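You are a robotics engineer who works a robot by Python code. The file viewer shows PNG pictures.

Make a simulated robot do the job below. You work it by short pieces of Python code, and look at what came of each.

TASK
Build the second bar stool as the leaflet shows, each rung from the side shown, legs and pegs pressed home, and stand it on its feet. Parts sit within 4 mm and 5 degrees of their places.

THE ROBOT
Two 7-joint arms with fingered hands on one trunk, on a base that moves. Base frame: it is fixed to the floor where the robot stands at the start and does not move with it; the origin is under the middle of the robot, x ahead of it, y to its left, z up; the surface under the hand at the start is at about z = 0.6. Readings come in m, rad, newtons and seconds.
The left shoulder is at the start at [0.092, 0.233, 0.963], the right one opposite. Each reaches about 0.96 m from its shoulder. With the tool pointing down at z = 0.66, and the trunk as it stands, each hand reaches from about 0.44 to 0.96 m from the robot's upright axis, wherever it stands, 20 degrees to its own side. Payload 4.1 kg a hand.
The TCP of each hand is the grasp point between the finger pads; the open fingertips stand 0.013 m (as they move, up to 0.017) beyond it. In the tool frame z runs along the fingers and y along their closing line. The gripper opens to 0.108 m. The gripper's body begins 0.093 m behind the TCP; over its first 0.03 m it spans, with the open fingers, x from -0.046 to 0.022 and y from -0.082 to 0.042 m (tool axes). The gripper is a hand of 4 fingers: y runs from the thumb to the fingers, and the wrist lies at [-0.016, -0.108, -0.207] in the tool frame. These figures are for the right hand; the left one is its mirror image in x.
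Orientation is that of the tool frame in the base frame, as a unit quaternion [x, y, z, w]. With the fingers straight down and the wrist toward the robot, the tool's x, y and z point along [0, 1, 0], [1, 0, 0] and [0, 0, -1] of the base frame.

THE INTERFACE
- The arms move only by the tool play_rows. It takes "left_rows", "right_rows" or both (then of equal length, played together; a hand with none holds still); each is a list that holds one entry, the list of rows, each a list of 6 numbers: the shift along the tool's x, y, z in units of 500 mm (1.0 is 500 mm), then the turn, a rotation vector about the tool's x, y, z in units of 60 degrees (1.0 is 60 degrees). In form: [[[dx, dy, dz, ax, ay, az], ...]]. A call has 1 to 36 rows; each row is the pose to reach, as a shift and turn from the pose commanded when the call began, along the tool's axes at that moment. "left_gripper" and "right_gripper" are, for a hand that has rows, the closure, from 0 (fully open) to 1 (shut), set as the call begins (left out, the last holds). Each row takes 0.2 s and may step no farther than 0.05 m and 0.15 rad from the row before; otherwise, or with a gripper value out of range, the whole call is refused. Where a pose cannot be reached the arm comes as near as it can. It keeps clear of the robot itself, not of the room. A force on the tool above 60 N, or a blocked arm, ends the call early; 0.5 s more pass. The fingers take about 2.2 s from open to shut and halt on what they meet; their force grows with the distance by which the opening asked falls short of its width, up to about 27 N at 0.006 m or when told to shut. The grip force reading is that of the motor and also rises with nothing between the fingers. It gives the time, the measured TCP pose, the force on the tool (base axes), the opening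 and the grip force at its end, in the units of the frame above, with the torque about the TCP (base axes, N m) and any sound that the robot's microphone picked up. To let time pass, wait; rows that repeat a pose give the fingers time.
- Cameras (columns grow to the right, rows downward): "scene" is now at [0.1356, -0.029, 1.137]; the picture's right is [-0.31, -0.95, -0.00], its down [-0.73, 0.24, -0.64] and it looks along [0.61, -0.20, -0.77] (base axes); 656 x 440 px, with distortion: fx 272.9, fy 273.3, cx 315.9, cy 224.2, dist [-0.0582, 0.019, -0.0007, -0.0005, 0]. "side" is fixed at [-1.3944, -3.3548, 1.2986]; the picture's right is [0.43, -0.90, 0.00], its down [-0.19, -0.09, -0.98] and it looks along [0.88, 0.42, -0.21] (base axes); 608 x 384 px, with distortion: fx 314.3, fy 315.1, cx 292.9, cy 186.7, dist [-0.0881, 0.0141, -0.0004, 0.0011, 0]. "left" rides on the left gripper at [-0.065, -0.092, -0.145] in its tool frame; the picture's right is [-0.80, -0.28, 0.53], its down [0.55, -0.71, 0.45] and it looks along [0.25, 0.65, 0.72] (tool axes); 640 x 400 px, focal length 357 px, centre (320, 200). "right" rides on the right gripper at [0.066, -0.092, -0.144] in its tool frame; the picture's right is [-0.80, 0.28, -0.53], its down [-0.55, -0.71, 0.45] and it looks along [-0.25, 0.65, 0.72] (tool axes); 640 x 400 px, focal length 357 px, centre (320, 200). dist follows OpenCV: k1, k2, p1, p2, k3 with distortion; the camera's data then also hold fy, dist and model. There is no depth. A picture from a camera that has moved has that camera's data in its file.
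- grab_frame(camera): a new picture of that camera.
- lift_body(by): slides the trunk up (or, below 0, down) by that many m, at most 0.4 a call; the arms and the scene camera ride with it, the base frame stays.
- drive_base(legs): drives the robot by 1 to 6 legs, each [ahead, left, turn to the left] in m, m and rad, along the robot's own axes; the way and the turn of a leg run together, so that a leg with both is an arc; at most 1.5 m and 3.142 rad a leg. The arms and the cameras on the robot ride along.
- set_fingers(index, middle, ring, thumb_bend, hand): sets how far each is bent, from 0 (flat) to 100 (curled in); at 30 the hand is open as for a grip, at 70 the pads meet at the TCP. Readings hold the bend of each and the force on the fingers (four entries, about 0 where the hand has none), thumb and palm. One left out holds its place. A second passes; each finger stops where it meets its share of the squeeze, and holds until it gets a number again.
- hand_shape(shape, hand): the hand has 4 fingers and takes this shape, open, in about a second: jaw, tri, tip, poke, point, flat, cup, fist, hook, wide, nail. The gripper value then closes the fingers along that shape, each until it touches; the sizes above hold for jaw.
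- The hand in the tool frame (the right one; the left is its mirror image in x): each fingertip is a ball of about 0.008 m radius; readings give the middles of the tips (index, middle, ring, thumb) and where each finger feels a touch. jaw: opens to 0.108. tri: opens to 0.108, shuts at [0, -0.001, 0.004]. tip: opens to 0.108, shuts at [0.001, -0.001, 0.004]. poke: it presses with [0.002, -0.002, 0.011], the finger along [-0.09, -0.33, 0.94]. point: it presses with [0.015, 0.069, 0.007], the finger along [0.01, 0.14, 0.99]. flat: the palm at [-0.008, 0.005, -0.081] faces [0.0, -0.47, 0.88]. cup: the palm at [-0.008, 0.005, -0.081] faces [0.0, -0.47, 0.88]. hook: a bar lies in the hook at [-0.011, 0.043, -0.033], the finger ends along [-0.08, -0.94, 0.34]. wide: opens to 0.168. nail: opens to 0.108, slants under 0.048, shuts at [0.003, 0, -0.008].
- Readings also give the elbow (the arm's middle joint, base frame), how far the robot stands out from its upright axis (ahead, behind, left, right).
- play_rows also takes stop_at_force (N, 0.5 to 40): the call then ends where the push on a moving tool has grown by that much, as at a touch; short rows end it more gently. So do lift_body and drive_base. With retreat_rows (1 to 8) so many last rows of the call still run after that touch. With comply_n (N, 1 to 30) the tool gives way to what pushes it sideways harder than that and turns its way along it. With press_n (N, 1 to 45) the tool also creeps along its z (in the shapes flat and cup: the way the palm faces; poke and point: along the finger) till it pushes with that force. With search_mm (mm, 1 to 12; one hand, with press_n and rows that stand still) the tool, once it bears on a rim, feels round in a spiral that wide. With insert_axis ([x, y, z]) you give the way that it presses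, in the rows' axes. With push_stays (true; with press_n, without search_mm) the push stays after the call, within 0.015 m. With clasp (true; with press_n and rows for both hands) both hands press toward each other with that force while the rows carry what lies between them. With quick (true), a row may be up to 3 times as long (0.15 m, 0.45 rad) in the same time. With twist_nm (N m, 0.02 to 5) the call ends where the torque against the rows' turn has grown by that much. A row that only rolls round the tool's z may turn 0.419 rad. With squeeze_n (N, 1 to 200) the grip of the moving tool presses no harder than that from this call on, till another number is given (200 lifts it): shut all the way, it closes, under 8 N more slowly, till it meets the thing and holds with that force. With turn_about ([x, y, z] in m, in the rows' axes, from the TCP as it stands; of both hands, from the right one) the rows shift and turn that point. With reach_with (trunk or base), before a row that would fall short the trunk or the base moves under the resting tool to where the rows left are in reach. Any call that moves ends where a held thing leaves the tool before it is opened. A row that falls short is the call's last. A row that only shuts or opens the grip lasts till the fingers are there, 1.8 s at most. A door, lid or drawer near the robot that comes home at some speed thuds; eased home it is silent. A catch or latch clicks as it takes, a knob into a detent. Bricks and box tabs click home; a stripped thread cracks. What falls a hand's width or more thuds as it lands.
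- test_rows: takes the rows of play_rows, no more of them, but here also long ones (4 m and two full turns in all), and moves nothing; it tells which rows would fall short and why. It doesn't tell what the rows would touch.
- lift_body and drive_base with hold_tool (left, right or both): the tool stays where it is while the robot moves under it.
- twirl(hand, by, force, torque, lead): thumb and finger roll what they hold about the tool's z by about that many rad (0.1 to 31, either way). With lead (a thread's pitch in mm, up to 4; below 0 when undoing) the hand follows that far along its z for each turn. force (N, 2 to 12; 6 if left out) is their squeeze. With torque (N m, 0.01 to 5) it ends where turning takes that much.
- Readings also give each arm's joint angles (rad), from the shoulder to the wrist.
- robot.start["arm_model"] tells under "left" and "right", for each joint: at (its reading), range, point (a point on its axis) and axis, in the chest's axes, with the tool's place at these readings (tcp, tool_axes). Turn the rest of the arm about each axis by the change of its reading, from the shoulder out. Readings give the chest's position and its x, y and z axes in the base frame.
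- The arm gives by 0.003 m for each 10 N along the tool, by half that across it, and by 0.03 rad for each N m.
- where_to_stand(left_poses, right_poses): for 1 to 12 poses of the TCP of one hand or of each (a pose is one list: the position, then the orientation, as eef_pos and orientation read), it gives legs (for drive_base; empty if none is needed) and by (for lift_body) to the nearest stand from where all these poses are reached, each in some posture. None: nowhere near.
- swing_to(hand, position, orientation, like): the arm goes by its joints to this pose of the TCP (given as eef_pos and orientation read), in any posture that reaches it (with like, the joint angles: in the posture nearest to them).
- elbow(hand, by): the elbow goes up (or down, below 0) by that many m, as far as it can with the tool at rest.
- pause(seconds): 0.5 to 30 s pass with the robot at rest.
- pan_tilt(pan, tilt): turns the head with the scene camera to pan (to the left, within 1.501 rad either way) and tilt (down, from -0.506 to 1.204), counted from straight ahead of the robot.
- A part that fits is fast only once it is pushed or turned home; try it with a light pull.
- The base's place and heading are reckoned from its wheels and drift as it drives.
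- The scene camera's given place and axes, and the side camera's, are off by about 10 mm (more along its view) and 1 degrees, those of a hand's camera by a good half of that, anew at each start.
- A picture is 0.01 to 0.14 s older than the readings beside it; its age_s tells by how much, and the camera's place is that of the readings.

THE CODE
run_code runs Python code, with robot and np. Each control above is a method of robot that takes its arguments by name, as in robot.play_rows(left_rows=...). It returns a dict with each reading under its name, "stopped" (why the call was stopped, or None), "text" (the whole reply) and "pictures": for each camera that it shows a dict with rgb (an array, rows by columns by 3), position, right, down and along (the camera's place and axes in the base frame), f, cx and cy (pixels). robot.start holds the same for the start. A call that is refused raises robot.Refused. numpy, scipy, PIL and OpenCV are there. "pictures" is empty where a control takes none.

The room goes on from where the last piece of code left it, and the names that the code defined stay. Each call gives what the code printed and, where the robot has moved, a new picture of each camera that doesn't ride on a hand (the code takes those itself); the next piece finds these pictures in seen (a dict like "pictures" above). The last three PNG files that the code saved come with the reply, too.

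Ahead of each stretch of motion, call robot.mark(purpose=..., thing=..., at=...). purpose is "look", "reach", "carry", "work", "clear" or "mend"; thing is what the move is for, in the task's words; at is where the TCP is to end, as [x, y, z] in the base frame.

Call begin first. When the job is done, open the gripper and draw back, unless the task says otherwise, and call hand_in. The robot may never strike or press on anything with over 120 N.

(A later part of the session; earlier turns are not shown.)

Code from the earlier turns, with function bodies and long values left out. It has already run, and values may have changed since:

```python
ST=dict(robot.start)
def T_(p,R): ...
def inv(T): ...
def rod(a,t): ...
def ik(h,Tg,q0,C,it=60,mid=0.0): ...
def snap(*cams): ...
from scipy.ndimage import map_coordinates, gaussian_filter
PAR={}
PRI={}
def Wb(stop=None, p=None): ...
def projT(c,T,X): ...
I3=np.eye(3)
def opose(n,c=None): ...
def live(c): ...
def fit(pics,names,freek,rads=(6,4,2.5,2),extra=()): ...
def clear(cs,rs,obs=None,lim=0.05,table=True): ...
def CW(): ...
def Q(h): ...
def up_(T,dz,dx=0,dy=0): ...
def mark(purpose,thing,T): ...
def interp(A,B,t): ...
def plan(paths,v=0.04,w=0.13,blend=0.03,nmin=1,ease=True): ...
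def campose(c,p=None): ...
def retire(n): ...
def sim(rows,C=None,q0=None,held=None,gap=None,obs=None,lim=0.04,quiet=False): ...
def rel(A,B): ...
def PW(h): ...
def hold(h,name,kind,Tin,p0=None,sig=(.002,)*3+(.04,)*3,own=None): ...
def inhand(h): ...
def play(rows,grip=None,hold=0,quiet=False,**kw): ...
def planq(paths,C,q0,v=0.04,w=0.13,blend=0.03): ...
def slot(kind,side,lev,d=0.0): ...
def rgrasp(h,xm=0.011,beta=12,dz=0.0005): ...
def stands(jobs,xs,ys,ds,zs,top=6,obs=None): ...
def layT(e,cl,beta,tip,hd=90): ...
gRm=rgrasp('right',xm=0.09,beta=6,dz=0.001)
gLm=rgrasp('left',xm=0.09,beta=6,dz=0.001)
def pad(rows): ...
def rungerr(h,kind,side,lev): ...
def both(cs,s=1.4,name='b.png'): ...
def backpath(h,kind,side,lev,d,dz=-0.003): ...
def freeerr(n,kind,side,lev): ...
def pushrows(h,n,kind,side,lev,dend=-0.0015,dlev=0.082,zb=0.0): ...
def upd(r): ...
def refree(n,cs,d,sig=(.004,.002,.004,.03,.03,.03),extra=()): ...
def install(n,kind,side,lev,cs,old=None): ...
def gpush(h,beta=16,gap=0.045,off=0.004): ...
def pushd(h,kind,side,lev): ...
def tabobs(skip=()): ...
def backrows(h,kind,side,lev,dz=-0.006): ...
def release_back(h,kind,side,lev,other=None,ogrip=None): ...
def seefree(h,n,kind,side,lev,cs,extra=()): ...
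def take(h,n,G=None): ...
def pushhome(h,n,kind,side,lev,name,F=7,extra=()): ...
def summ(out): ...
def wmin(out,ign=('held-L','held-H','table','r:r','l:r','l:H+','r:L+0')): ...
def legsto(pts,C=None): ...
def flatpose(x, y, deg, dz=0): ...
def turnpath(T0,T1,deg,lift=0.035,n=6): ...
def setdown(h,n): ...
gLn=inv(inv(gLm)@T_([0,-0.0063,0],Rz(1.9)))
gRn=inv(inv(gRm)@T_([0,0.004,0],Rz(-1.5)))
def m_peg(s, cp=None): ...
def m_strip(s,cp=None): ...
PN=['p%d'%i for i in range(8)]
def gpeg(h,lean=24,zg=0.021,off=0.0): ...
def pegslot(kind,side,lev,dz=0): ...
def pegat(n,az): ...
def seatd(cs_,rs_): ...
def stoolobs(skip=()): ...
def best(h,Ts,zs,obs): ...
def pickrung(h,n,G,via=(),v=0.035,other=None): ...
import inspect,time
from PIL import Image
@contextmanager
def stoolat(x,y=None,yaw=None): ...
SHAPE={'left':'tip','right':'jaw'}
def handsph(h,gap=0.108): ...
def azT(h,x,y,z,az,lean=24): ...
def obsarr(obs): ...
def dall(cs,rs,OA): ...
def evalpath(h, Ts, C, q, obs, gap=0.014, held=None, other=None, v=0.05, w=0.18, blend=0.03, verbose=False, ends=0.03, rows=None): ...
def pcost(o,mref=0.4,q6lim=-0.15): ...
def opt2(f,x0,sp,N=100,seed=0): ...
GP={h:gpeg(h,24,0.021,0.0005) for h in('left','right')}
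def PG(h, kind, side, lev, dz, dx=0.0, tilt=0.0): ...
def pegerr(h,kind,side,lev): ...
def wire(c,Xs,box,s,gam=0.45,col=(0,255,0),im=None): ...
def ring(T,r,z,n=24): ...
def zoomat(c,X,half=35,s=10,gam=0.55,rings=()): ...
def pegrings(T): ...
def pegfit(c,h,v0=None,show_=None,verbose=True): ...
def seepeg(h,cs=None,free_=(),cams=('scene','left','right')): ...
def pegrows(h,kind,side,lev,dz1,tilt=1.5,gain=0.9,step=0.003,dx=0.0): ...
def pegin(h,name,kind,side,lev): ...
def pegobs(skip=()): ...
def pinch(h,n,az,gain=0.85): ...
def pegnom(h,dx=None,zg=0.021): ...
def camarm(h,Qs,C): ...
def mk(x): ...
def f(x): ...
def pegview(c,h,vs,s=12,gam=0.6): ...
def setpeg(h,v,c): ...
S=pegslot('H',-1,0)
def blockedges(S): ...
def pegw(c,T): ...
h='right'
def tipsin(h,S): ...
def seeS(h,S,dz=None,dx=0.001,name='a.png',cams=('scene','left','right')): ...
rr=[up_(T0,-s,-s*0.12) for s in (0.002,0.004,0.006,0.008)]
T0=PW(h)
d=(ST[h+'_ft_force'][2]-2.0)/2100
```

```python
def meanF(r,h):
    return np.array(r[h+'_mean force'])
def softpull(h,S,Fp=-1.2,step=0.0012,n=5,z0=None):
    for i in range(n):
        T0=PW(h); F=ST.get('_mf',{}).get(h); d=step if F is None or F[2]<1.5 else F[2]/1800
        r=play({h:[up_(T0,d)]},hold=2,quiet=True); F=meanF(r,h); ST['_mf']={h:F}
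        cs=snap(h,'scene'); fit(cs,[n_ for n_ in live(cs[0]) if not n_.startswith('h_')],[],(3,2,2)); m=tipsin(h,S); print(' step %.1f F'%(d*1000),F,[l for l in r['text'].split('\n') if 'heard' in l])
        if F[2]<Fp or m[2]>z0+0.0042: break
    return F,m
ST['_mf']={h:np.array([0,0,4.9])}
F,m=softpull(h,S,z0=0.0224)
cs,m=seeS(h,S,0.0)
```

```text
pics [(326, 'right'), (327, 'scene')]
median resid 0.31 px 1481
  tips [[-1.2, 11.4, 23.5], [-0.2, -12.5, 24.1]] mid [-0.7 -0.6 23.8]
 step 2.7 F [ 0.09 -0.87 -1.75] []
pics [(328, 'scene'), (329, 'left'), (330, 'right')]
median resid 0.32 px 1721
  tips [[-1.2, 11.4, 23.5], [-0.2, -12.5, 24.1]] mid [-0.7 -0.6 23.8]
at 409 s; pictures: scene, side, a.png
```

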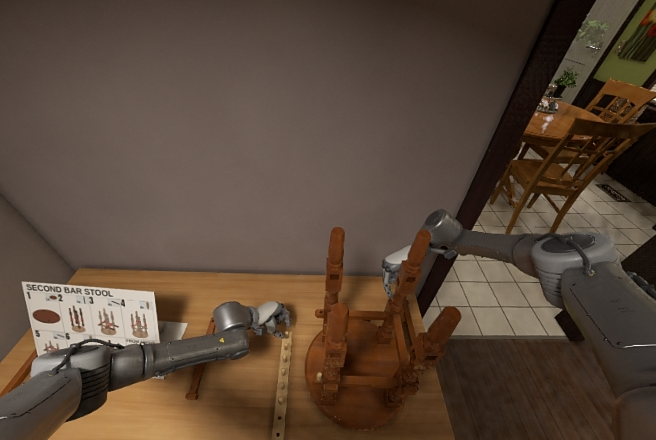

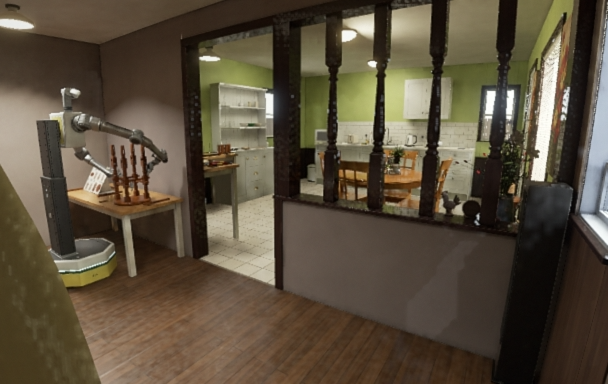

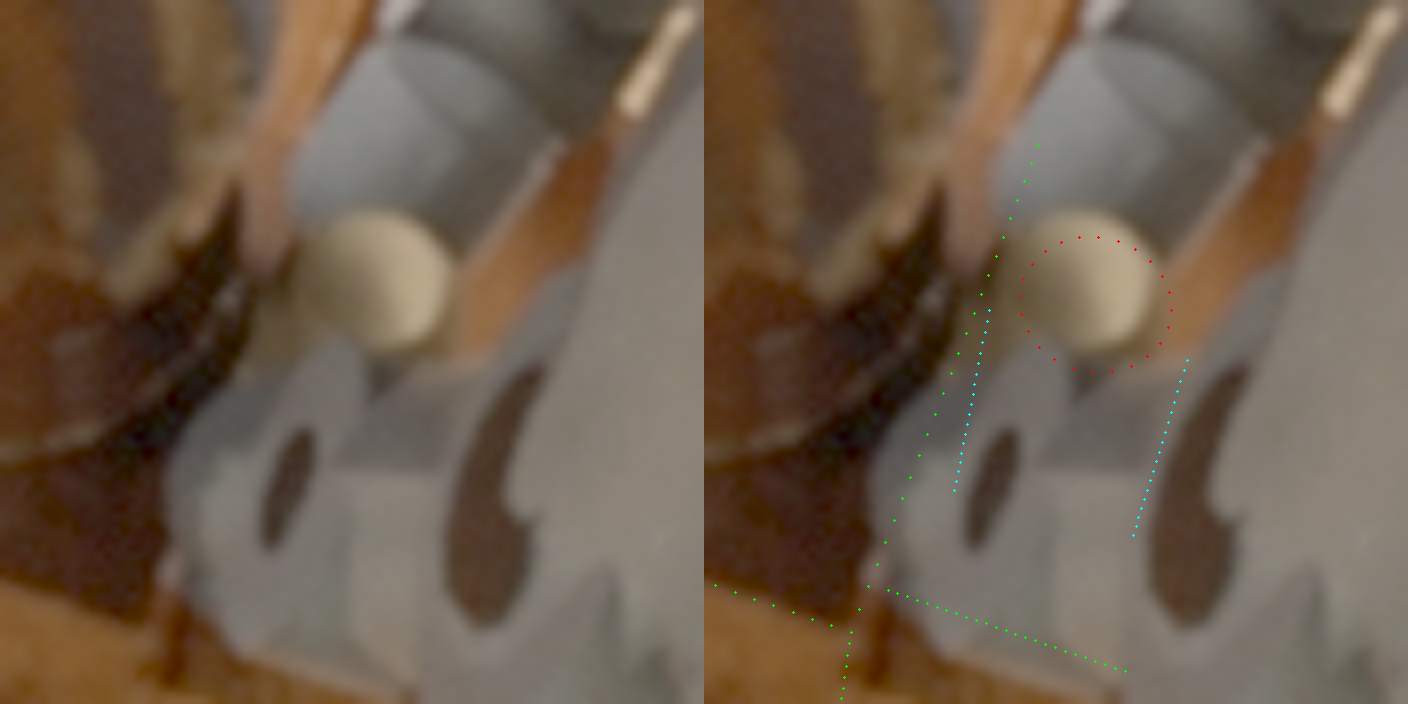

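```python
t0=time.time()
SH0=dict(SHAPE); SHAPE.update(left='jaw',right='jaw')
GN={'right':gRn,'left':gLn}
def insposes(h,kind,side,lev=1): return [slot(kind,side,lev,0.265)@GN[h],slot(kind,side,lev,0.133)@GN[h],slot(kind,side,lev,0.135)@gpush(h),slot(kind,side,lev,0.0)@gpush(h)]
print('L right'); G,_=stands([('right',insposes('right','L',1)+insposes('right','L',-1))],(-0.55,-0.45,-0.35,-0.25),(-1.7,-1.55,-1.4,-1.25,-1.1,-0.95),(-30,-15,0,15,30,45),(1.32,1.42),top=8)
print('H left'); G,_=stands([('left',insposes('left','H',1)+insposes('left','H',-1))],(-0.65,-0.55,-0.45,-0.35,-0.25),(-1.85,-1.7,-1.55,-1.4,-1.25),(-15,0,15,30,45,60),(1.32,1.42),top=8)
print('H right'); G,_=stands([('right',insposes('right','H',1)+insposes('right','H',-1))],(-0.65,-0.55,-0.45,-0.35,-0.25),(-1.1,-0.95,-0.8,-0.65,-0.5),(-60,-45,-30,-15,0,15),(1.32,1.42),top=8)
SHAPE.update(SH0); print(time.time()-t0)
```

```text
L right
[-0.45 -0.95 15.    1.42] [0.92 0.69 0.9  0.86 0.91 0.61 0.74 0.64]
[-0.55 -1.1  30.    1.42] [0.91 0.69 0.98 0.88 0.74 0.59 0.64 0.59]
[-0.45 -1.55 15.    1.42] [0.92 0.53 0.99 0.7  0.62 0.67 0.62 0.71]
[-0.55 -1.4  30.    1.42] [1.06 0.62 1.07 0.9  0.6  0.66 0.52 0.66]
[-0.55 -1.25 30.    1.42] [1.06 0.69 1.11 0.87 0.6  0.6  0.59 0.52]
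[-0.55 -1.55 45.    1.42] [1.09 0.72 1.01 0.93 0.56 0.69 0.53 0.67]
[-0.45 -1.7  45.    1.42] [0.85 0.78 0.9  0.92 0.54 0.58 0.5  0.52]
[-0.45 -1.55 30.    1.42] [0.93 0.76 0.87 0.93 0.49 0.58 0.5  0.56]
H left
[-0.25 -1.85 60.    1.42] [0.89 0.66 0.95 0.88 0.56 0.63 0.5  0.64]
[ -0.55  -1.85 -15.     1.42] [0.8  0.81 0.78 0.94 0.51 0.63 0.51 0.58]
[-0.55 -1.85  0.    1.42] [0.85 0.66 0.86 0.85 0.54 0.58 0.5  0.58]
[-0.35 -1.85 45.    1.42] [0.89 0.61 0.9  0.84 0.56 0.61 0.48 0.58]
[-0.45 -1.85 15.    1.42] [0.92 0.89 0.8  0.88 0.47 0.57 0.47 0.51]
[-0.45 -1.85 30.    1.42] [0.9  0.47 0.89 0.75 0.57 0.64 0.45 0.53]
[-0.35 -1.85 30.    1.42] [0.87 0.91 0.78 0.88 0.42 0.58 0.48 0.45]
[ -0.55  -1.85 -15.     1.32] [0.59 0.88 0.59 0.84 0.41 0.61 0.45 0.52]
H right
[ -0.25  -0.5  -60.     1.42] [0.54 0.58 0.48 0.6  0.89 0.72 0.91 0.89]
[-0.55 -0.5   0.    1.42] [0.52 0.55 0.48 0.57 0.8  0.69 0.81 0.83]
[-0.55 -0.5  15.    1.42] [0.48 0.62 0.49 0.57 0.79 0.84 0.75 0.93]
[-0.65 -0.5  15.    1.32] [0.53 0.7  0.48 0.65 0.8  0.45 0.8  0.8 ]
[ -0.35  -0.5  -45.     1.42] [0.51 0.57 0.44 0.55 0.9  0.67 0.85 0.85]
[ -0.45  -0.5  -30.     1.42] [0.52 0.61 0.42 0.51 0.85 0.53 0.84 0.78]
[-0.55 -0.5  15.    1.32] [0.42 0.59 0.42 0.52 0.59 0.89 0.59 0.79]
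[ -0.45  -0.5  -15.     1.42] [0.41 0.54 0.45 0.5  0.87 0.89 0.75 0.84]
26.97226572036743
at 409 s; pictures: none, as the robot has not moved
```

```python
t0=time.time()
SHAPE.update(left='jaw',right='jaw')
def rollg(h,phi,xm=0.105,beta=12,dz=0.0005):
    # phi>0 brings the wrist over the rung
    G=rgrasp(h,xm,beta,dz); s=1 if h=='right' else -1; return T_([0,0,dz],rod([1,0,0],np.radians(s*phi)))@T_([0,0,-dz],I3)@G
print(rel(gRm,rgrasp('right',0.105)),rel(gLm,rgrasp('left',0.105)))
obL={k:v for k,v in pegobs().items()}
for h,n,phis in (('right','r1',(0,12,18)),('right','r4',(0,10,15)),('right','r7',(0,)),('left','r8',(0,12,20,27)),('left','r4',(0,)),('left','r1',(0,))):
    for phi in phis:
        T=opose(n)@rollg(h,phi); c,r_=handsph(h,0.04); c=np.r_[c,[[-0.016*(1 if h=='right' else -1),-0.108,-0.207]]]; r_=np.r_[r_,0.05]; c=c@T[:3,:3].T+T[:3,3]
        print(h,n,phi,'wrist',c[-1].round(3),{k:v for k,v in clear(c,r_,{k:v for k,v in obL.items() if k!=n},0.04).items() if k!='table'})
def pk(h,n,phi): T=opose(n)@rollg(h,phi); return [T,up_(T,0.08)]
print('r4 right'); stands([('right',pk('right','r4',12))],(-0.5,-0.4,-0.3,-0.22),(-0.6,-0.5,-0.42),(-15,0,15,30,45,60),(1.12,1.22,1.32),top=4,obs=obL)
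print('r1 right'); stands([('right',pk('right','r1',16))],(-0.4,-0.3,-0.22),(-0.7,-0.6,-0.5,-0.42),(-30,-15,0,15,30,45),(1.12,1.22,1.32),top=4,obs=obL)
print('r8 left'); stands([('left',pk('left','r8',20))],(-0.28,-0.21),(-0.8,-0.7,-0.6,-0.5,-0.42),(-60,-45,-30,-15,0),(1.12,1.22,1.32),top=6,obs=obL)
print('r7 right'); stands([('right',pk('right','r7',0))],(-0.4,-0.3,-0.22,-0.1),(-1.9,-1.8,-1.7,-1.1,-1.04,-0.95),(0,15,30,45,60),(1.12,1.22,1.32),top=8,obs=obL)
SHAPE.update(SH0); print(time.time()-t0)
```

```text
[14.4   0.    1.09  0.    6.    0.  ] [-14.4    0.     1.09   0.    -6.     0.  ]
right r1 0 wrist [ 0.184 -0.563  0.815] {'leaf': (-0.027, 14)}
right r1 12 wrist [ 0.185 -0.608  0.833] {'leaf': (0.008, 14)}
right r1 18 wrist [ 0.185 -0.632  0.839] {'leaf': (0.028, 14)}
right r4 0 wrist [ 0.08  -0.004  0.815] {'lwall': (-0.004, 16), 'leaf': (0.028, 0)}
right r4 10 wrist [ 0.081 -0.041  0.831] {'lwall': (0.033, 16), 'leaf': (0.027, 0)}
right r4 15 wrist [ 0.081 -0.06   0.836] {'leaf': (0.027, 0)}
right r7 0 wrist [ 0.402 -1.488  0.815] {'seat4': (0.033, 4), 'seat5': (0.035, 4), 'L+1-1': (0.037, 6)}
left r8 0 wrist [ 0.327 -0.194  0.815] {'leaf': (-0.043, 16), 'leafb': (-0.027, 14), 'leafc': (-0.023, 13)}
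left r8 12 wrist [ 0.372 -0.194  0.833] {'leaf': (-0.013, 16), 'leafb': (0.002, 13), 'leafc': (-0.001, 13)}
left r8 20 wrist [ 0.404 -0.194  0.84 ] {'leaf': (0.012, 16), 'leafb': (0.023, 13), 'leafc': (0.021, 13)}
left r8 27 wrist [ 0.432 -0.194  0.842] {'leaf': (0.039, 16), 'leafc': (0.037, 3)}
left r4 0 wrist [ 0.082 -0.22   0.815] {}
left r1 0 wrist [ 0.187 -0.779  0.815] {}
r4 right
[-0.4  -0.42 60.    1.12] [0.6 0.6]
[-0.22 -0.42 60.    1.22] [0.6 0.6]
[-0.3  -0.42 60.    1.22] [0.6 0.6]
[-0.22 -0.42 60.    1.32] [0.6 0.6]
r1 right
[-0.4  -0.42 15.    1.32] [0.6  0.59]
[-0.4  -0.42 45.    1.32] [0.71 0.59]
[-0.3  -0.42 45.    1.32] [0.58 0.58]
[-0.4  -0.42 30.    1.32] [0.67 0.56]
r8 left
[ -0.21  -0.5  -60.     1.22] [0.18 0.55]
[ -0.21  -0.42 -60.     1.32] [0.18 0.55]
[ -0.21  -0.42 -60.     1.22] [0.18 0.55]
[ -0.28  -0.6  -60.     1.22] [0.18 0.45]
[ -0.28  -0.5  -60.     1.22] [0.18 0.37]
[ -0.28  -0.42 -60.     1.22] [0.18 0.26]
r7 right
[-0.1  -1.8  60.    1.32] [0.78 1.08]
[-0.1  -1.8  60.    1.22] [1.06 0.81]
[-0.1  -1.8  60.    1.12] [0.77 0.61]
[-0.1  -1.8  45.    1.22] [0.87 1.  ]
[-0.1  -1.8  45.    1.12] [0.95 0.79]
[-0.1  -1.8  30.    1.12] [0.68 0.78]
[-0.22 -1.7  30.    1.12] [0.89 1.  ]
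[-0.22 -1.8  45.    1.12] [0.96 1.06]
9.93807864189148
at 409 s; pictures: none, as the robot has not moved
```

```python
pegin('right','PH-0','H',-1,0); ST.pop('_mf',None)
Tr=PW('right'); rr=[Tr,Tr,up_(Tr,0.008,0.001),up_(Tr,0.018,0.003),up_(Tr,0.022,0.005)]
P=pegat('p7',68)@GP['left']; T0=PW('left'); dz=T0[2,3]-P[2,3]; Tg=interp(up_(T0,-dz),P,0.85); print(dz,rel(P,up_(T0,-dz)))
rl=[up_(Tg,dz*0.8),up_(Tg,dz*0.5),up_(Tg,dz*0.25),up_(Tg,dz*0.08),Tg]
mark('reach','peg',Tg)
r=play({'right':rr,'left':rl},{'right':0.78})
cs=snap('scene','left','right'); sd=fit(cs,None,['dPH-0','dPL-0'],(3,2,2)); print(rel(P,PW('left')),PAR['dPH-0']*1000,sd['dPH-0']*1000,PAR['dPL-0']*1000,sd['dPL-0']*1000)
c=cs[2]; X=S[:3,3]+[0,0,0.022]
Image.fromarray(np.hstack([zoomat(c,X,44,7,0.5),zoomat(c,X,44,7,0.5,[(blockedges(S),(0,255,0))]+pegw(c,S)),zoomat(cs[1],opose('p7')[:3,3]+[0,0,.02],44,7,0.7,pegw(cs[1],opose('p7')))])).save('a.png')
```

```text
0.02539430474801818 [-0.01 -0.51  0.    0.13 -0.3   0.06]
t 410.6 stopped: None base [0.0081, -0.622, -0.168] chest z 1.3221
  right [0.5558, -0.9554, 0.8781] F [0.0, -0.6, -0.3] M [-0.04, -0.03, -0.02] gap 0.024 grip 0.0 ff [0.0, 0.1, 0.0, 0.0, 0.1, 0.0] q [1.115, 0.764, -1.765, 0.82, -0.497, 1.274, 1.573]
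  left [0.5865, -0.6264, 0.64] F [-0.1, 1.0, -0.4] M [-0.03, 0.0, 0.01] gap 0.0264 grip 0.0 ff [0.1, 0.0, 0.0, 0.0, 0.0, 0.0] q [0.543, 0.522, -1.354, 1.171, 0.604, -0.164, 0.899]
  err right [-0.7  2.5 -0.2  2.5  0.6  1.1]
  err left [ 0.2  1.8  1.7  2.5 -2.6  1.6]
[]
pics [(331, 'scene'), (332, 'left'), (333, 'right')]
median resid 0.28 px 1809
[-0.55  0.27  0.22  0.15 -0.26  0.04] [-0.5078 -0.0487  0.9406] [0.2117 0.6255 1.199 ] [ 0.1178 -0.2231  0.8949] [0.4061 0.5921 2.0208]
at 411 s; pictures: scene, side, a.png
```

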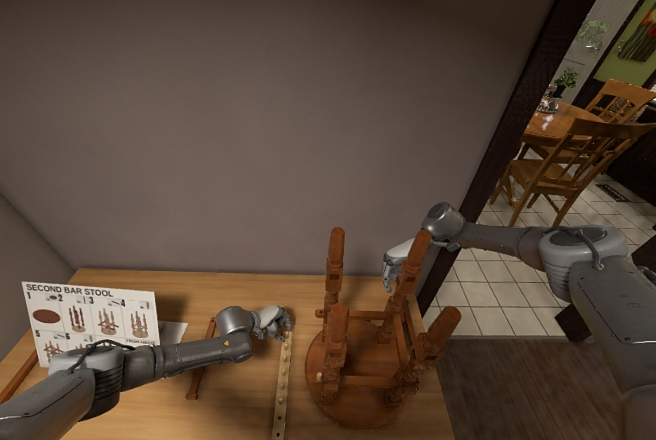

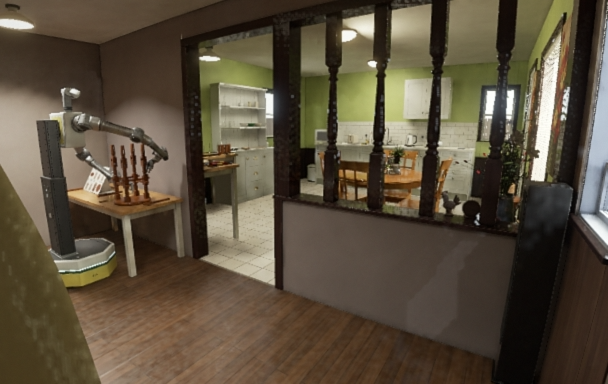

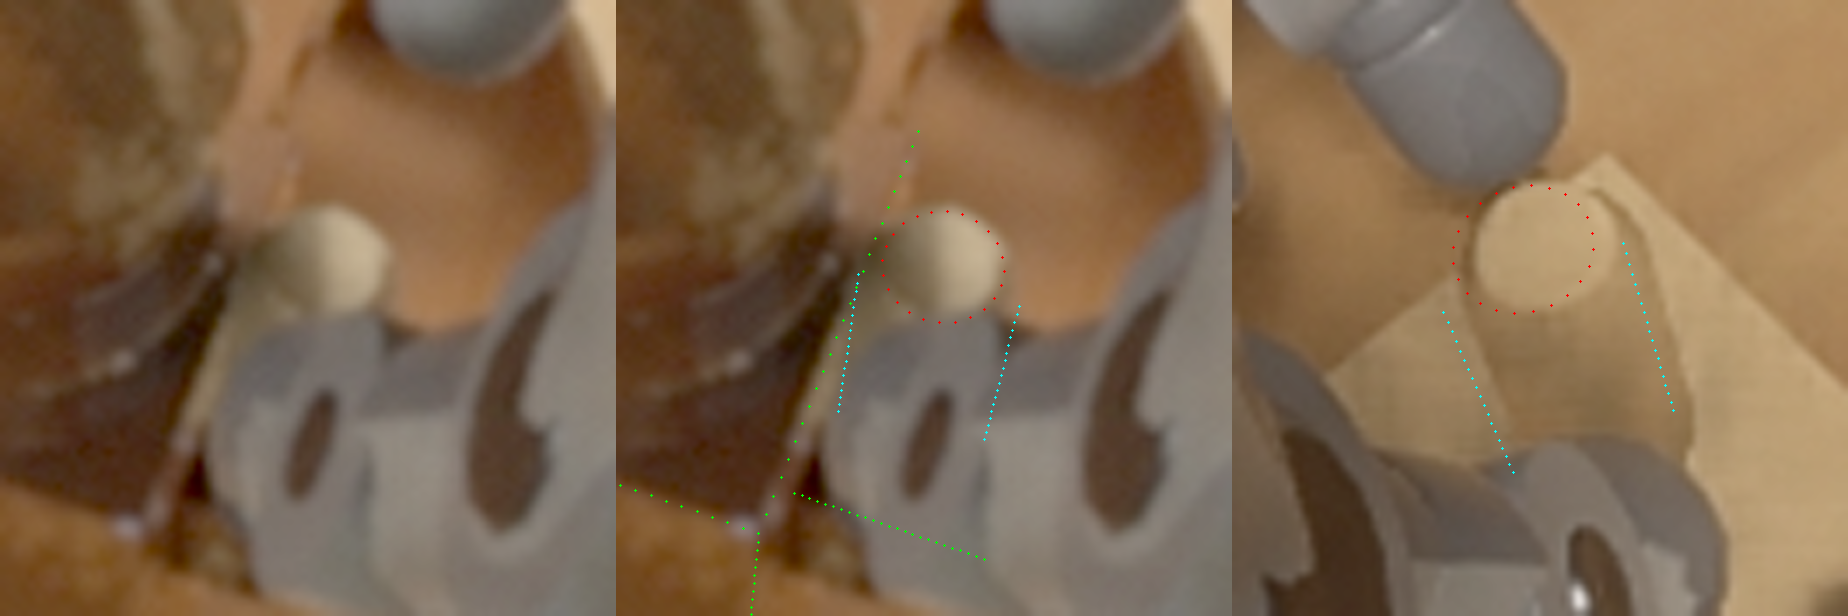

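```python
print(PAR['p7'],PRI['p7'],[ (n,(PAR[n]*1000).round(1).tolist()) for n in PN])
def pegoff(h,n,c,zg=0.021):
    # fit the standing peg's top in the own camera; returns its offset from the pinch's middle in the grip's peg frame
    T=opose(n); im=np.log(gaussian_filter(c['rgb'].astype(float),(0.6,0.6,0))+12); Tc=campose(c)
    def sc(v):
        Tp=T@T_([v[0],v[1],0],I3); cl=(Tc[:3,3]-Tp[:3,3])@Tp[:3,:3]; a=np.arctan2(cl[1],cl[0]); d=np.hypot(*cl[:2]); X=[];D=[]
        for b in np.linspace(0,2*np.pi,24,endpoint=False): X.append([.005*np.cos(b),.005*np.sin(b),0.0304]); D.append([-np.sin(b),np.cos(b),0])
        for sg in(1,-1):
            b=a+sg*np.arccos(0.0068/d)
            for z in np.arange(0.010,0.0271,0.0015): X.append([.0068*np.cos(b),.0068*np.sin(b),z]); D.append([0,0,1])
        X=np.array(X)@Tp[:3,:3].T+Tp[:3,3]; D=np.array(D)@Tp[:3,:3].T; u=projT(c,Tc,X); du=projT(c,Tc,X+D*1e-4)-u; du/=np.linalg.norm(du,axis=1,keepdims=True); nn=np.c_[-du[:,1],du[:,0]]
        f=lambda s:np.stack([map_coordinates(im[...,k],[(u+s*nn)[:,1],(u+s*nn)[:,0]],order=1) for k in range(3)],1)
        return np.sqrt(np.minimum(np.linalg.norm(f(0.7)-f(-0.7),axis=1),0.25)).sum()
    g=np.arange(-0.0026,0.00261,0.0002); Sc=np.array([[sc((a,b)) for b in g] for a in g]); i,j=np.unravel_index(Sc.argmax(),Sc.shape); v=np.array([g[i],g[j]])
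    Tp=T@T_([v[0],v[1],0],I3); Gf=PW(h)@inv(gpeg(h,24,zg,0)); o=(inv(Gf)@Tp)[:3,3]
    print('  peg shift',v*1000,'offset from pinch (x,y,z) mm',(o*1000).round(1)); return Tp,o,Gf
Tp7,o,Gf=pegoff('left','p7',cs[1])
Image.fromarray(zoomat(cs[1],Tp7[:3,3]+[0,0,.02],44,7,0.7,pegw(cs[1],Tp7))).save('a.png')
```

```text
[0.001 0.001] (array([0., 0.]), array([0.0012, 0.0012])) [('p0', [0.5, 0.4]), ('p1', [0.5, 0.3]), ('p2', [0.5, 0.3]), ('p3', [0.4, 0.2]), ('p4', [0.3, 0.1]), ('p5', [0.3, 0.1]), ('p6', [0.3, 0.1]), ('p7', [1.0, 1.0])]
  peg shift [-1.  -1.2] offset from pinch (x,y,z) mm [-1.3  0.7 -0. ]
at 411 s; pictures: a.png
```

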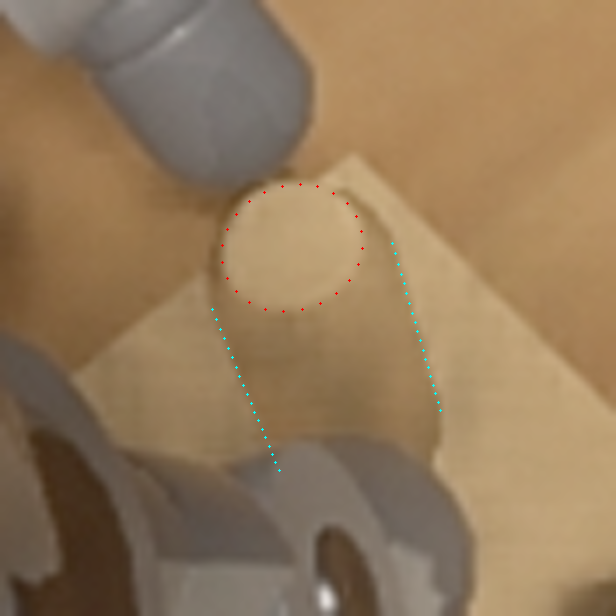

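```python
def pinch2(h,n,az,c,zg=0.021,want=-0.0004,sq=10):
    Tp,o,Gf=pegoff(h,n,c,zg); T0=PW(h); Tc=T0.copy(); Tc[:3,3]+=Gf[:3,:3]@np.array([o[0]-want,o[1],0])
    r=play({h:[Tc,Tc,Tc]},{h:1.0},squeeze_n=sq); print(ST[h+'_fingertips'][0],ST[h+'_fingertips'][3],ST[h+'_touch'])
    retire(n); hold(h,n,'peg',pegnom(h,want,zg-o[2]))
pinch2('left','p7',68,cs[1])
C0=CW(); Tl=PW('left'); Tr=PW('right')
Lp=PG('left','L',1,0,0.019,0.0012,1.5)
pl=[up_(Tl,0.045),up_(Lp,0.006,0,0.04),up_(Lp,0.002,0,0.008),Lp]
ol=evalpath('left',pl,C0,Q('left'),pegobs(),0.012,verbose=True,blend=0.02)
Rpark=azT('right',0.0,-1.45,0.80,280,10)
pr=[azT('right',0.35,-1.35,0.885,332,12),azT('right',0.16,-1.45,0.82,315,6),Rpark]
orr=evalpath('right',pr,C0,Q('right'),pegobs(),0.024,verbose=True,blend=0.02)
```

```text
peg shift [-1.  -1.2] offset from pinch (x,y,z) mm [-1.3  0.7 -0. ]
t 411.6 stopped: None base [0.0081, -0.622, -0.168] chest z 1.3221
  left [0.5854, -0.6257, 0.6423] F [0.4, -0.4, 0.6] M [-0.01, 0.04, 0.0] gap 0.01 grip 9.9 ff [1.3, 0.0, 0.0, 0.1, 1.0, 0.0] q [0.539, 0.524, -1.347, 1.178, 0.599, -0.169, 0.899]
  err left [ 0.6  0.1 -0.6 -0.2  0.5  0.2]
['left_mean force: [0.16, -0.11, 0.39]', 'right_mean force: [0.24, 0.11, -0.13]']
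[-0.0007, 0.0125, 0.0054] [-0.0006, -0.0157, 0.0025] [[-0.0001, 0.0058, 0.005], None, None, [-0.0005, -0.0081, 0.0031]]
  l n7 m0.70 e0.0001 q6max-0.17 dq0.18 slack0.001 [ 0.4   0.39 -0.98  1.77  0.09 -1.    1.35] {'L+1+1': (0.001, 0, 7), 'H+0': (0.009, 0, 7), 'strip': (0.016, 3, 0), 'p6': (0.015, 3, 0)}
  r n13 m0.44 e0.0001 q6max1.27 dq0.33 slack-0.003 [-0.71  1.22 -0.48  2.02 -0.33 -0.17  1.37] {'L+1-1': (0.002, 0, 0), 'PH-0': (0.01, 0, 1)}
at 412 s; pictures: scene, side
```

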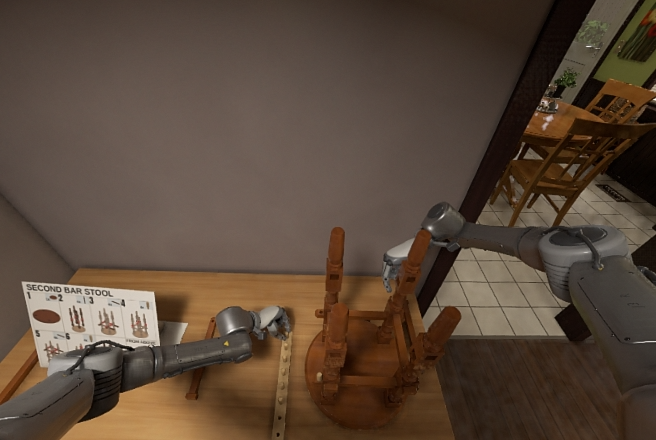

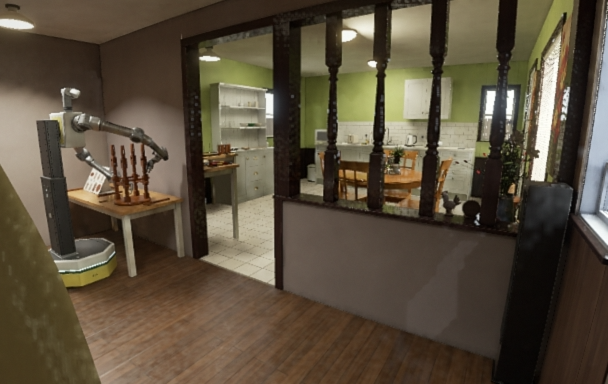

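```python
ql={'left':ik('left',up_(Tl,0.016),Q('left'),C0)[0]}
rl=[Tl,up_(Tl,0.001),up_(Tl,0.007),up_(Tl,0.016)]+planq({'left':pl},C0,ql,v=0.035,blend=0.02)['left']
rr=plan({'right':[up_(Tr,0.005,0.004,-0.015)]+pr},blend=0.02)['right']
rows=pad({'left':rl+[rl[-1]],'right':rr}); q,w,e,m_=sim(rows,obs=pegobs(),gap={'left':.012,'right':.024})
mark('carry','peg',Lp)
r=play(rows)
h='left'; S=pegslot('L',1,0); print(ST['left_fingertips'][0],ST['left_fingertips'][3],ST['left_touch'])
cs,I=seepeg(h,free_=['dL+0']); A=pegerr(h,'L',1,0); print(PAR['dL+0']*1000); tipsin(h,S)
Tw=PW(h)@inhand(h)
Image.fromarray(np.hstack([I,zoomat(cs[1],S[:3,3]+[0,0,0.02],42,6,0.5,pegw(cs[1],Tw)+[(ring(S,.0045,0),(255,0,0))])])).save('a.png'); both(cs)
```

```text
sim left 16 rows err 0.0002 margin 0.69 [ 0.4   0.4  -0.99  1.77  0.09 -1.    1.36] elb [-0.01 -0.68  1.  ]
  sim right 16 rows err 0.0001 margin 0.44 [-0.71  1.22 -0.48  2.02 -0.34 -0.17  1.38] elb [-0.33 -1.62  1.22]
    {'l:held-strip': (-0.007, 0, 0), 'l:held-p6': (0.026, 0, 0), 'l:strip': (0.012, 3, 0), 'l:p6': (0.016, 3, 0), 'r:L+1-1': (0.007, 0, 0), 'r:PH-0': (0.011, 0, 0), 'l:L+0': (0.031, 3, 12), 'l:held-L+0': (0.012, 0, 12), 'l:held-L+1+1': (0.003, 0, 12), 'l:L+1+1': (0.001, 0, 12), 'l:held-H+0': (0.01, 0, 12), 'l:H+0': (0.009, 0, 12)}
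t 416.0 stopped: None base [0.0081, -0.622, -0.168] chest z 1.3202
  left [0.5632, -0.7348, 0.8355] F [-0.6, -0.7, 0.4] M [-0.02, -0.02, 0.0] gap 0.0092 grip 9.6 ff [9.4, 0.1, 0.0, 0.1, 9.4, 0.1] q [0.4, 0.401, -0.991, 1.777, 0.082, -1.0, 1.365]
  right [0.1833, -1.074, 0.8028] F [-0.1, 0.2, -0.9] M [0.01, 0.04, 0.01] gap 0.024 grip 0.2 ff [0.0, 0.1, 0.0, 0.0, 0.0, 0.0] q [-0.721, 1.241, -0.473, 2.033, -0.363, -0.175, 1.41]
  err left [ 0.8  1.7  0.7 -5.6  2.9 -2. ]
  err right [ 1.5  0.9 -2.8  2.2 -2.1 -2.8]
[]
[-0.0014, 0.0103, 0.004] [0.0001, -0.0139, 0.0029] [[-0.0013, 0.0051, 0.0041], None, None, [0.0003, -0.0082, 0.0031]]
pics [(334, 'scene'), (335, 'left'), (336, 'right')]
median resid 0.30 px 1624
  pegfit left dx -2.0 dy -0.2 grip z 22.6 pivot -3.0 roll -0.5
  peg: tip [1.6 0.4 6.4] underside [ 1.3  0.5 17.4] tilt x,y [-1.9  0.7]
[ 0.6576 -0.6438  0.3342]
  tips [[1.6, -11.1, 39.8], [3.4, 13.1, 40.1]] mid [ 2.5  1.  40. ]
at 416 s; pictures: scene, side, a.png, b.png
```

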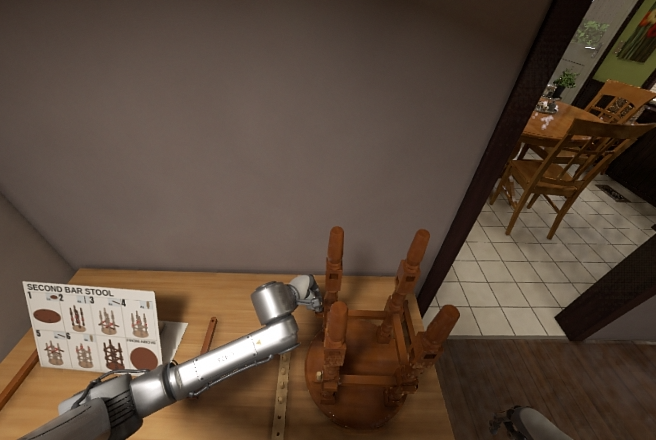

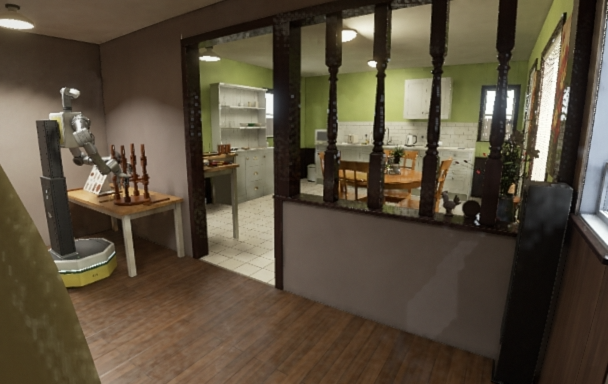

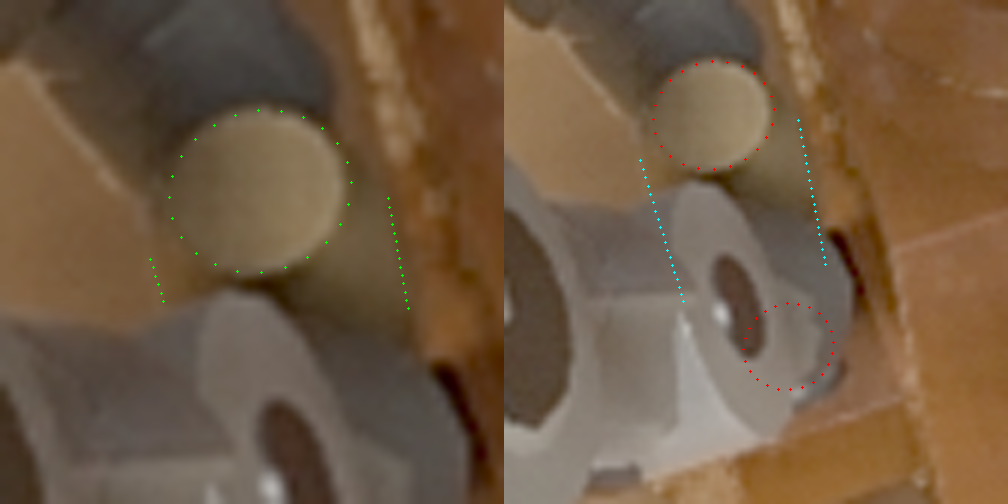

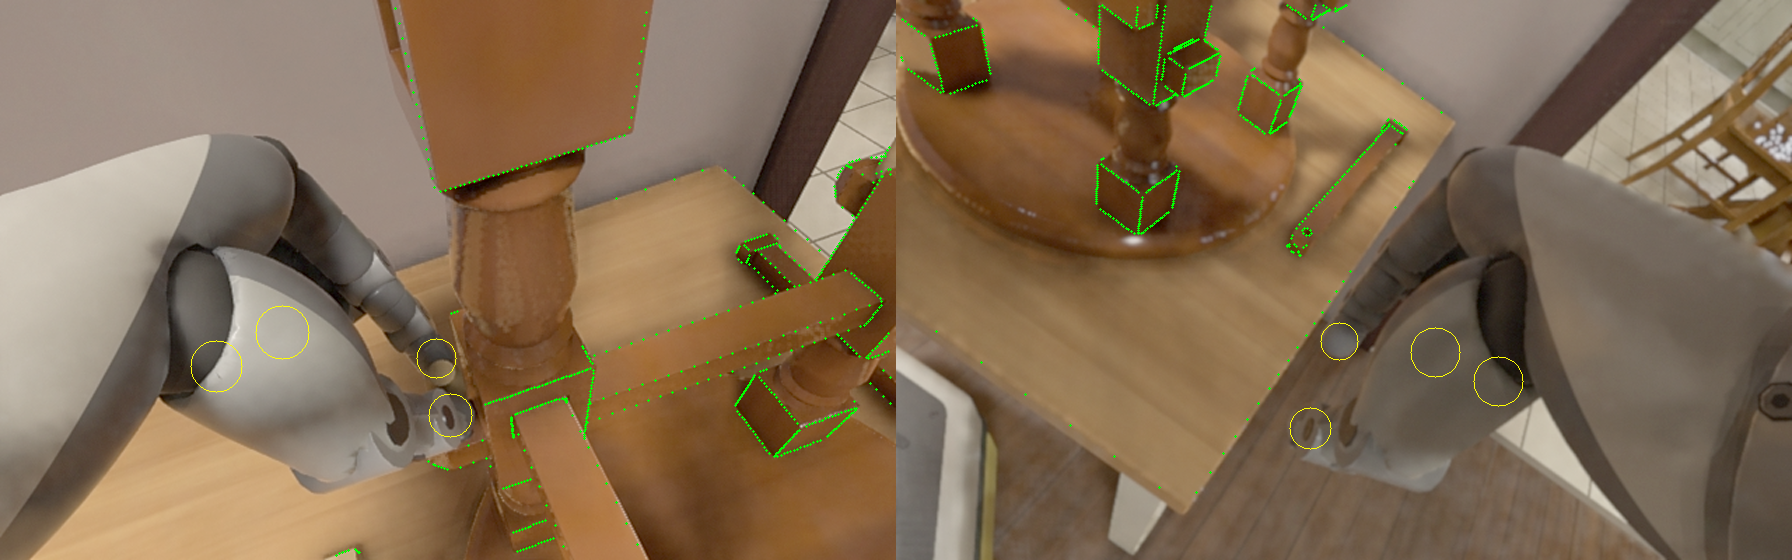

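```python
def pegrows(h,kind,side,lev,dz1,tilt=0.5,gain=1.0,step=0.003,dx=0.0,dy=0.0):
    S=pegslot(kind,side,lev); T0=PW(h); A=inv(S)@T0@inhand(h); dz0=A[2,3]; Tf=PG(h,kind,side,lev,dz0,dx,tilt); Tf[:3,3]+=S[:3,1]*dy; Tc=interp(T0,Tf,gain)
    out=[interp(T0,up_(Tc,-0.001),0.7),up_(Tc,-0.002)]; n=max(1,int(np.ceil((dz0-0.002-dz1)/step)))
    return out+[up_(Tc,-s) for s in np.linspace(0.002,dz0-dz1,n+1)[1:]]
def pegcheck(h,kind,side,lev,name='a.png'):
    S=pegslot(kind,side,lev); cs,I=seepeg(h); A=pegerr(h,kind,side,lev); tipsin(h,S); c=[c for c in cs if c['cam']==h][0]; Tw=PW(h)@inhand(h)
    Image.fromarray(np.hstack([I,zoomat(c,S[:3,3]+[0,0,0.02],42,6,0.5),zoomat(c,S[:3,3]+[0,0,0.02],42,6,0.5,pegw(c,Tw)+[(ring(S,.0045,0),(255,0,0)),(ring(S,.005,0.0304),(255,255,0))])])).save(name); return cs,A
rr=pegrows(h,'L',1,0,0.004,dx=-0.0004,dy=-0.0007)
mark('work','peg into the rung',rr[-1])
r=play({h:rr},stop_at_force=5)
cs,A=pegcheck(h,'L',1,0)
```

```text
t 417.7 stopped: None base [0.0081, -0.622, -0.168] chest z 1.3204
  left [0.5671, -0.7347, 0.8228] F [0.1, 0.0, 3.1] M [-0.01, 0.08, 0.0] gap 0.0093 grip 10.5 ff [9.4, 0.0, 0.0, 0.0, 9.7, 0.0] q [0.394, 0.405, -0.991, 1.733, 0.106, -0.922, 1.375]
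  err left [-2.3  0.3 -0.6  3.1 -3.1  0.4]
[]
pics [(337, 'scene'), (338, 'left'), (339, 'right')]
median resid 0.31 px 1657
  pegfit left dx -1.9 dy 0.3 grip z 21.2 pivot -1.0 roll -0.1
  peg: tip [-0.4 -1.  -4.9] underside [ 0.1 -1.1  6.1] tilt x,y [ 2.7 -0.5]
  tips [[2.1, -13.7, 26.9], [3.9, 10.5, 27.4]] mid [ 3.  -1.6 27.1]
at 418 s; pictures: scene, side, a.png
```

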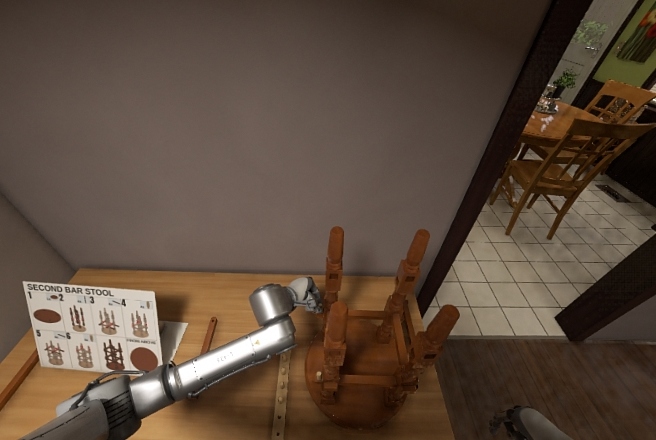

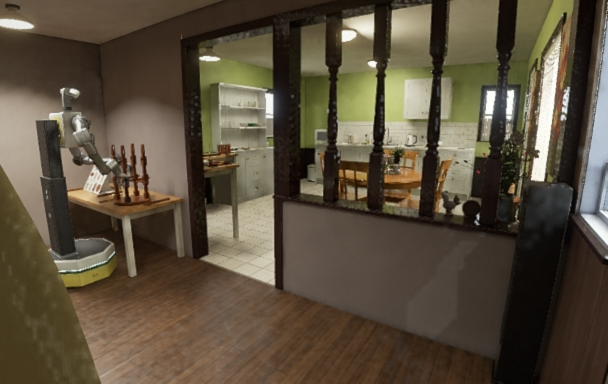

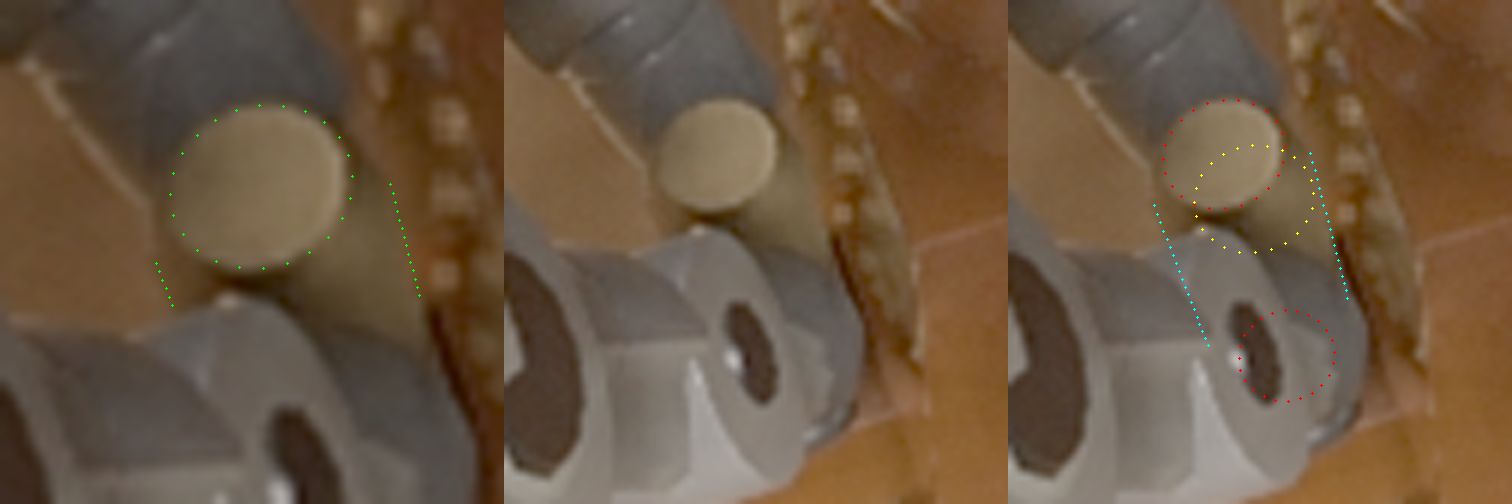

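```python
def pegpress(h,S,d,dx=0.0,dy=0.0,sq=16):
    T0=PW(h); n=max(3,int(np.ceil(d/0.002))); rr=[]
    for t in np.linspace(0,1,n+1)[1:]:
        T=up_(T0,-d*t); T[:3,3]+=S[:3,:3]@np.array([dx,dy,0])*min(1,2*t); rr.append(T)
    mark('work','peg home',up_(T0,-d+0.005)); r=play({h:rr},{h:1.0},hold=2,squeeze_n=sq); F=meanF(r,h); print('  F in peg frame',(F@Wb()[:3,:3].T@S[:3,:3]).round(1)); return r,F
r,F=pegpress(h,S,0.0115,-0.0013,0.0005)
cs,A=pegcheck(h,'L',1,0)
```

```text
t 419.7 stopped: None base [0.0081, -0.622, -0.168] chest z 1.3204
  left [0.5642, -0.7337, 0.8159] F [-0.6, 2.4, 8.5] M [0.0, 0.06, 0.01] gap 0.0085 grip 15.9 ff [18.5, 0.0, 0.0, 0.0, 16.9, 0.1] q [0.384, 0.398, -0.991, 1.712, 0.093, -0.901, 1.374]
  err left [ 1.3 -0.4 -4.6  0.7  2.  -1.9]
['left_mean force: [0.02, 1.96, 8.24]', 'right_mean force: [0.25, -0.1, -0.09]', 'heard: snap']
  F in peg frame [1.9 0.4 8.2]
pics [(340, 'scene'), (341, 'left'), (342, 'right')]
median resid 0.31 px 1666
  pegfit left dx -1.9 dy -0.0 grip z 22.1 pivot -1.7 roll -0.2
  peg: tip [ -1.1  -1.1 -12.5] underside [-0.7 -1.1 -1.5] tilt x,y [ 2.1 -0.2]
  tips [[-0.1, -12.7, 20.1], [4.2, 10.5, 21.0]] mid [ 2.  -1.1 20.5]
at 420 s; pictures: scene, side, a.png
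```

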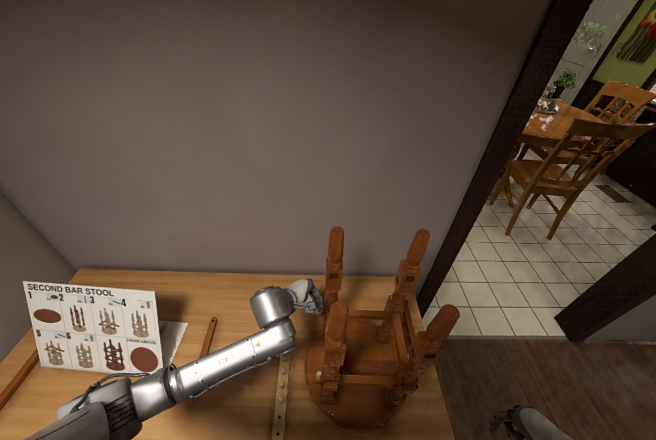

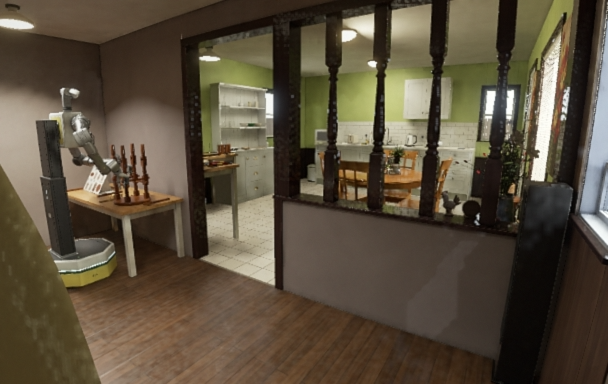

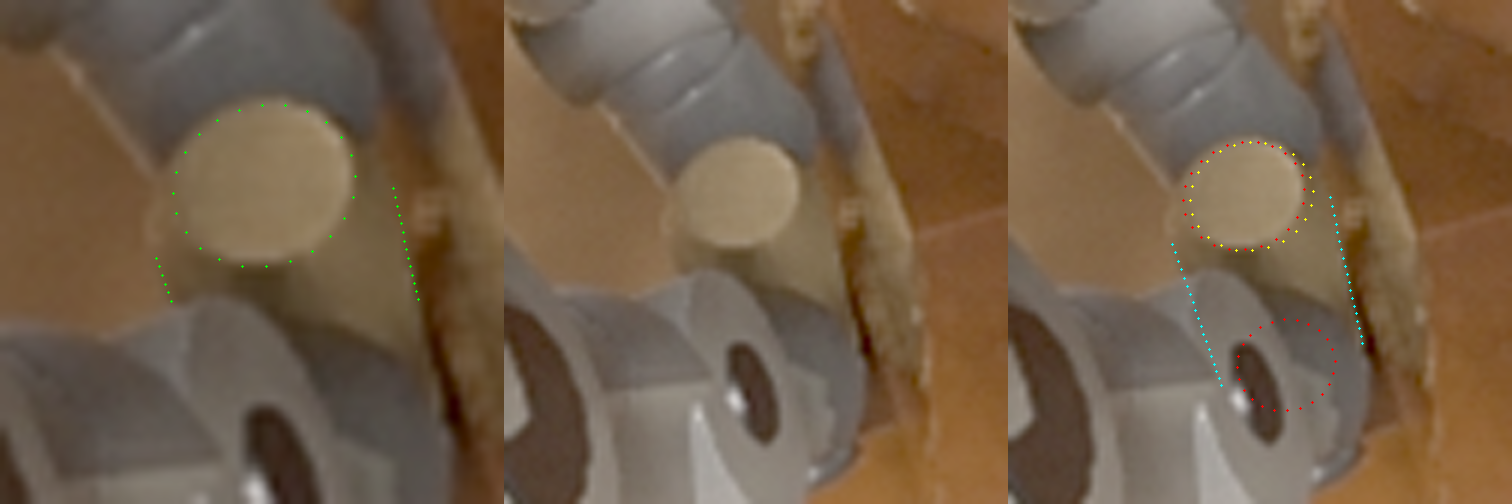

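```python
def lightpull(h,S,F0,k=1900.,extra=0.001,dx=0.0):
    T0=PW(h); d=F0/k+extra; mark('work','light pull on the peg',up_(T0,0.002)); T1=up_(T0,d); T1[:3,3]+=S[:3,0]*dx
    r=play({h:[interp(T0,T1,0.55),T1]},hold=2,quiet=True); F=meanF(r,h); print('  pull: F',F,[l for l in r['text'].split('\n') if 'heard' in l]); return F
F=lightpull(h,S,8.2,dx=0.0005)
cs,A=pegcheck(h,'L',1,0)
```

```text
pull: F [-0.02  0.51 -1.35] []
pics [(343, 'scene'), (344, 'left'), (345, 'right')]
median resid 0.30 px 1679
  pegfit left dx -1.8 dy 0.3 grip z 22.5 pivot -3.5 roll 0.6
  peg: tip [  0.4   0.8 -11.6] underside [ 0.4  0.6 -0.6] tilt x,y [ 0.  -1.2]
  tips [[0.1, -11.8, 21.4], [4.4, 11.4, 22.4]] mid [ 2.3 -0.2 21.9]
at 421 s; pictures: scene, side, a.png
```

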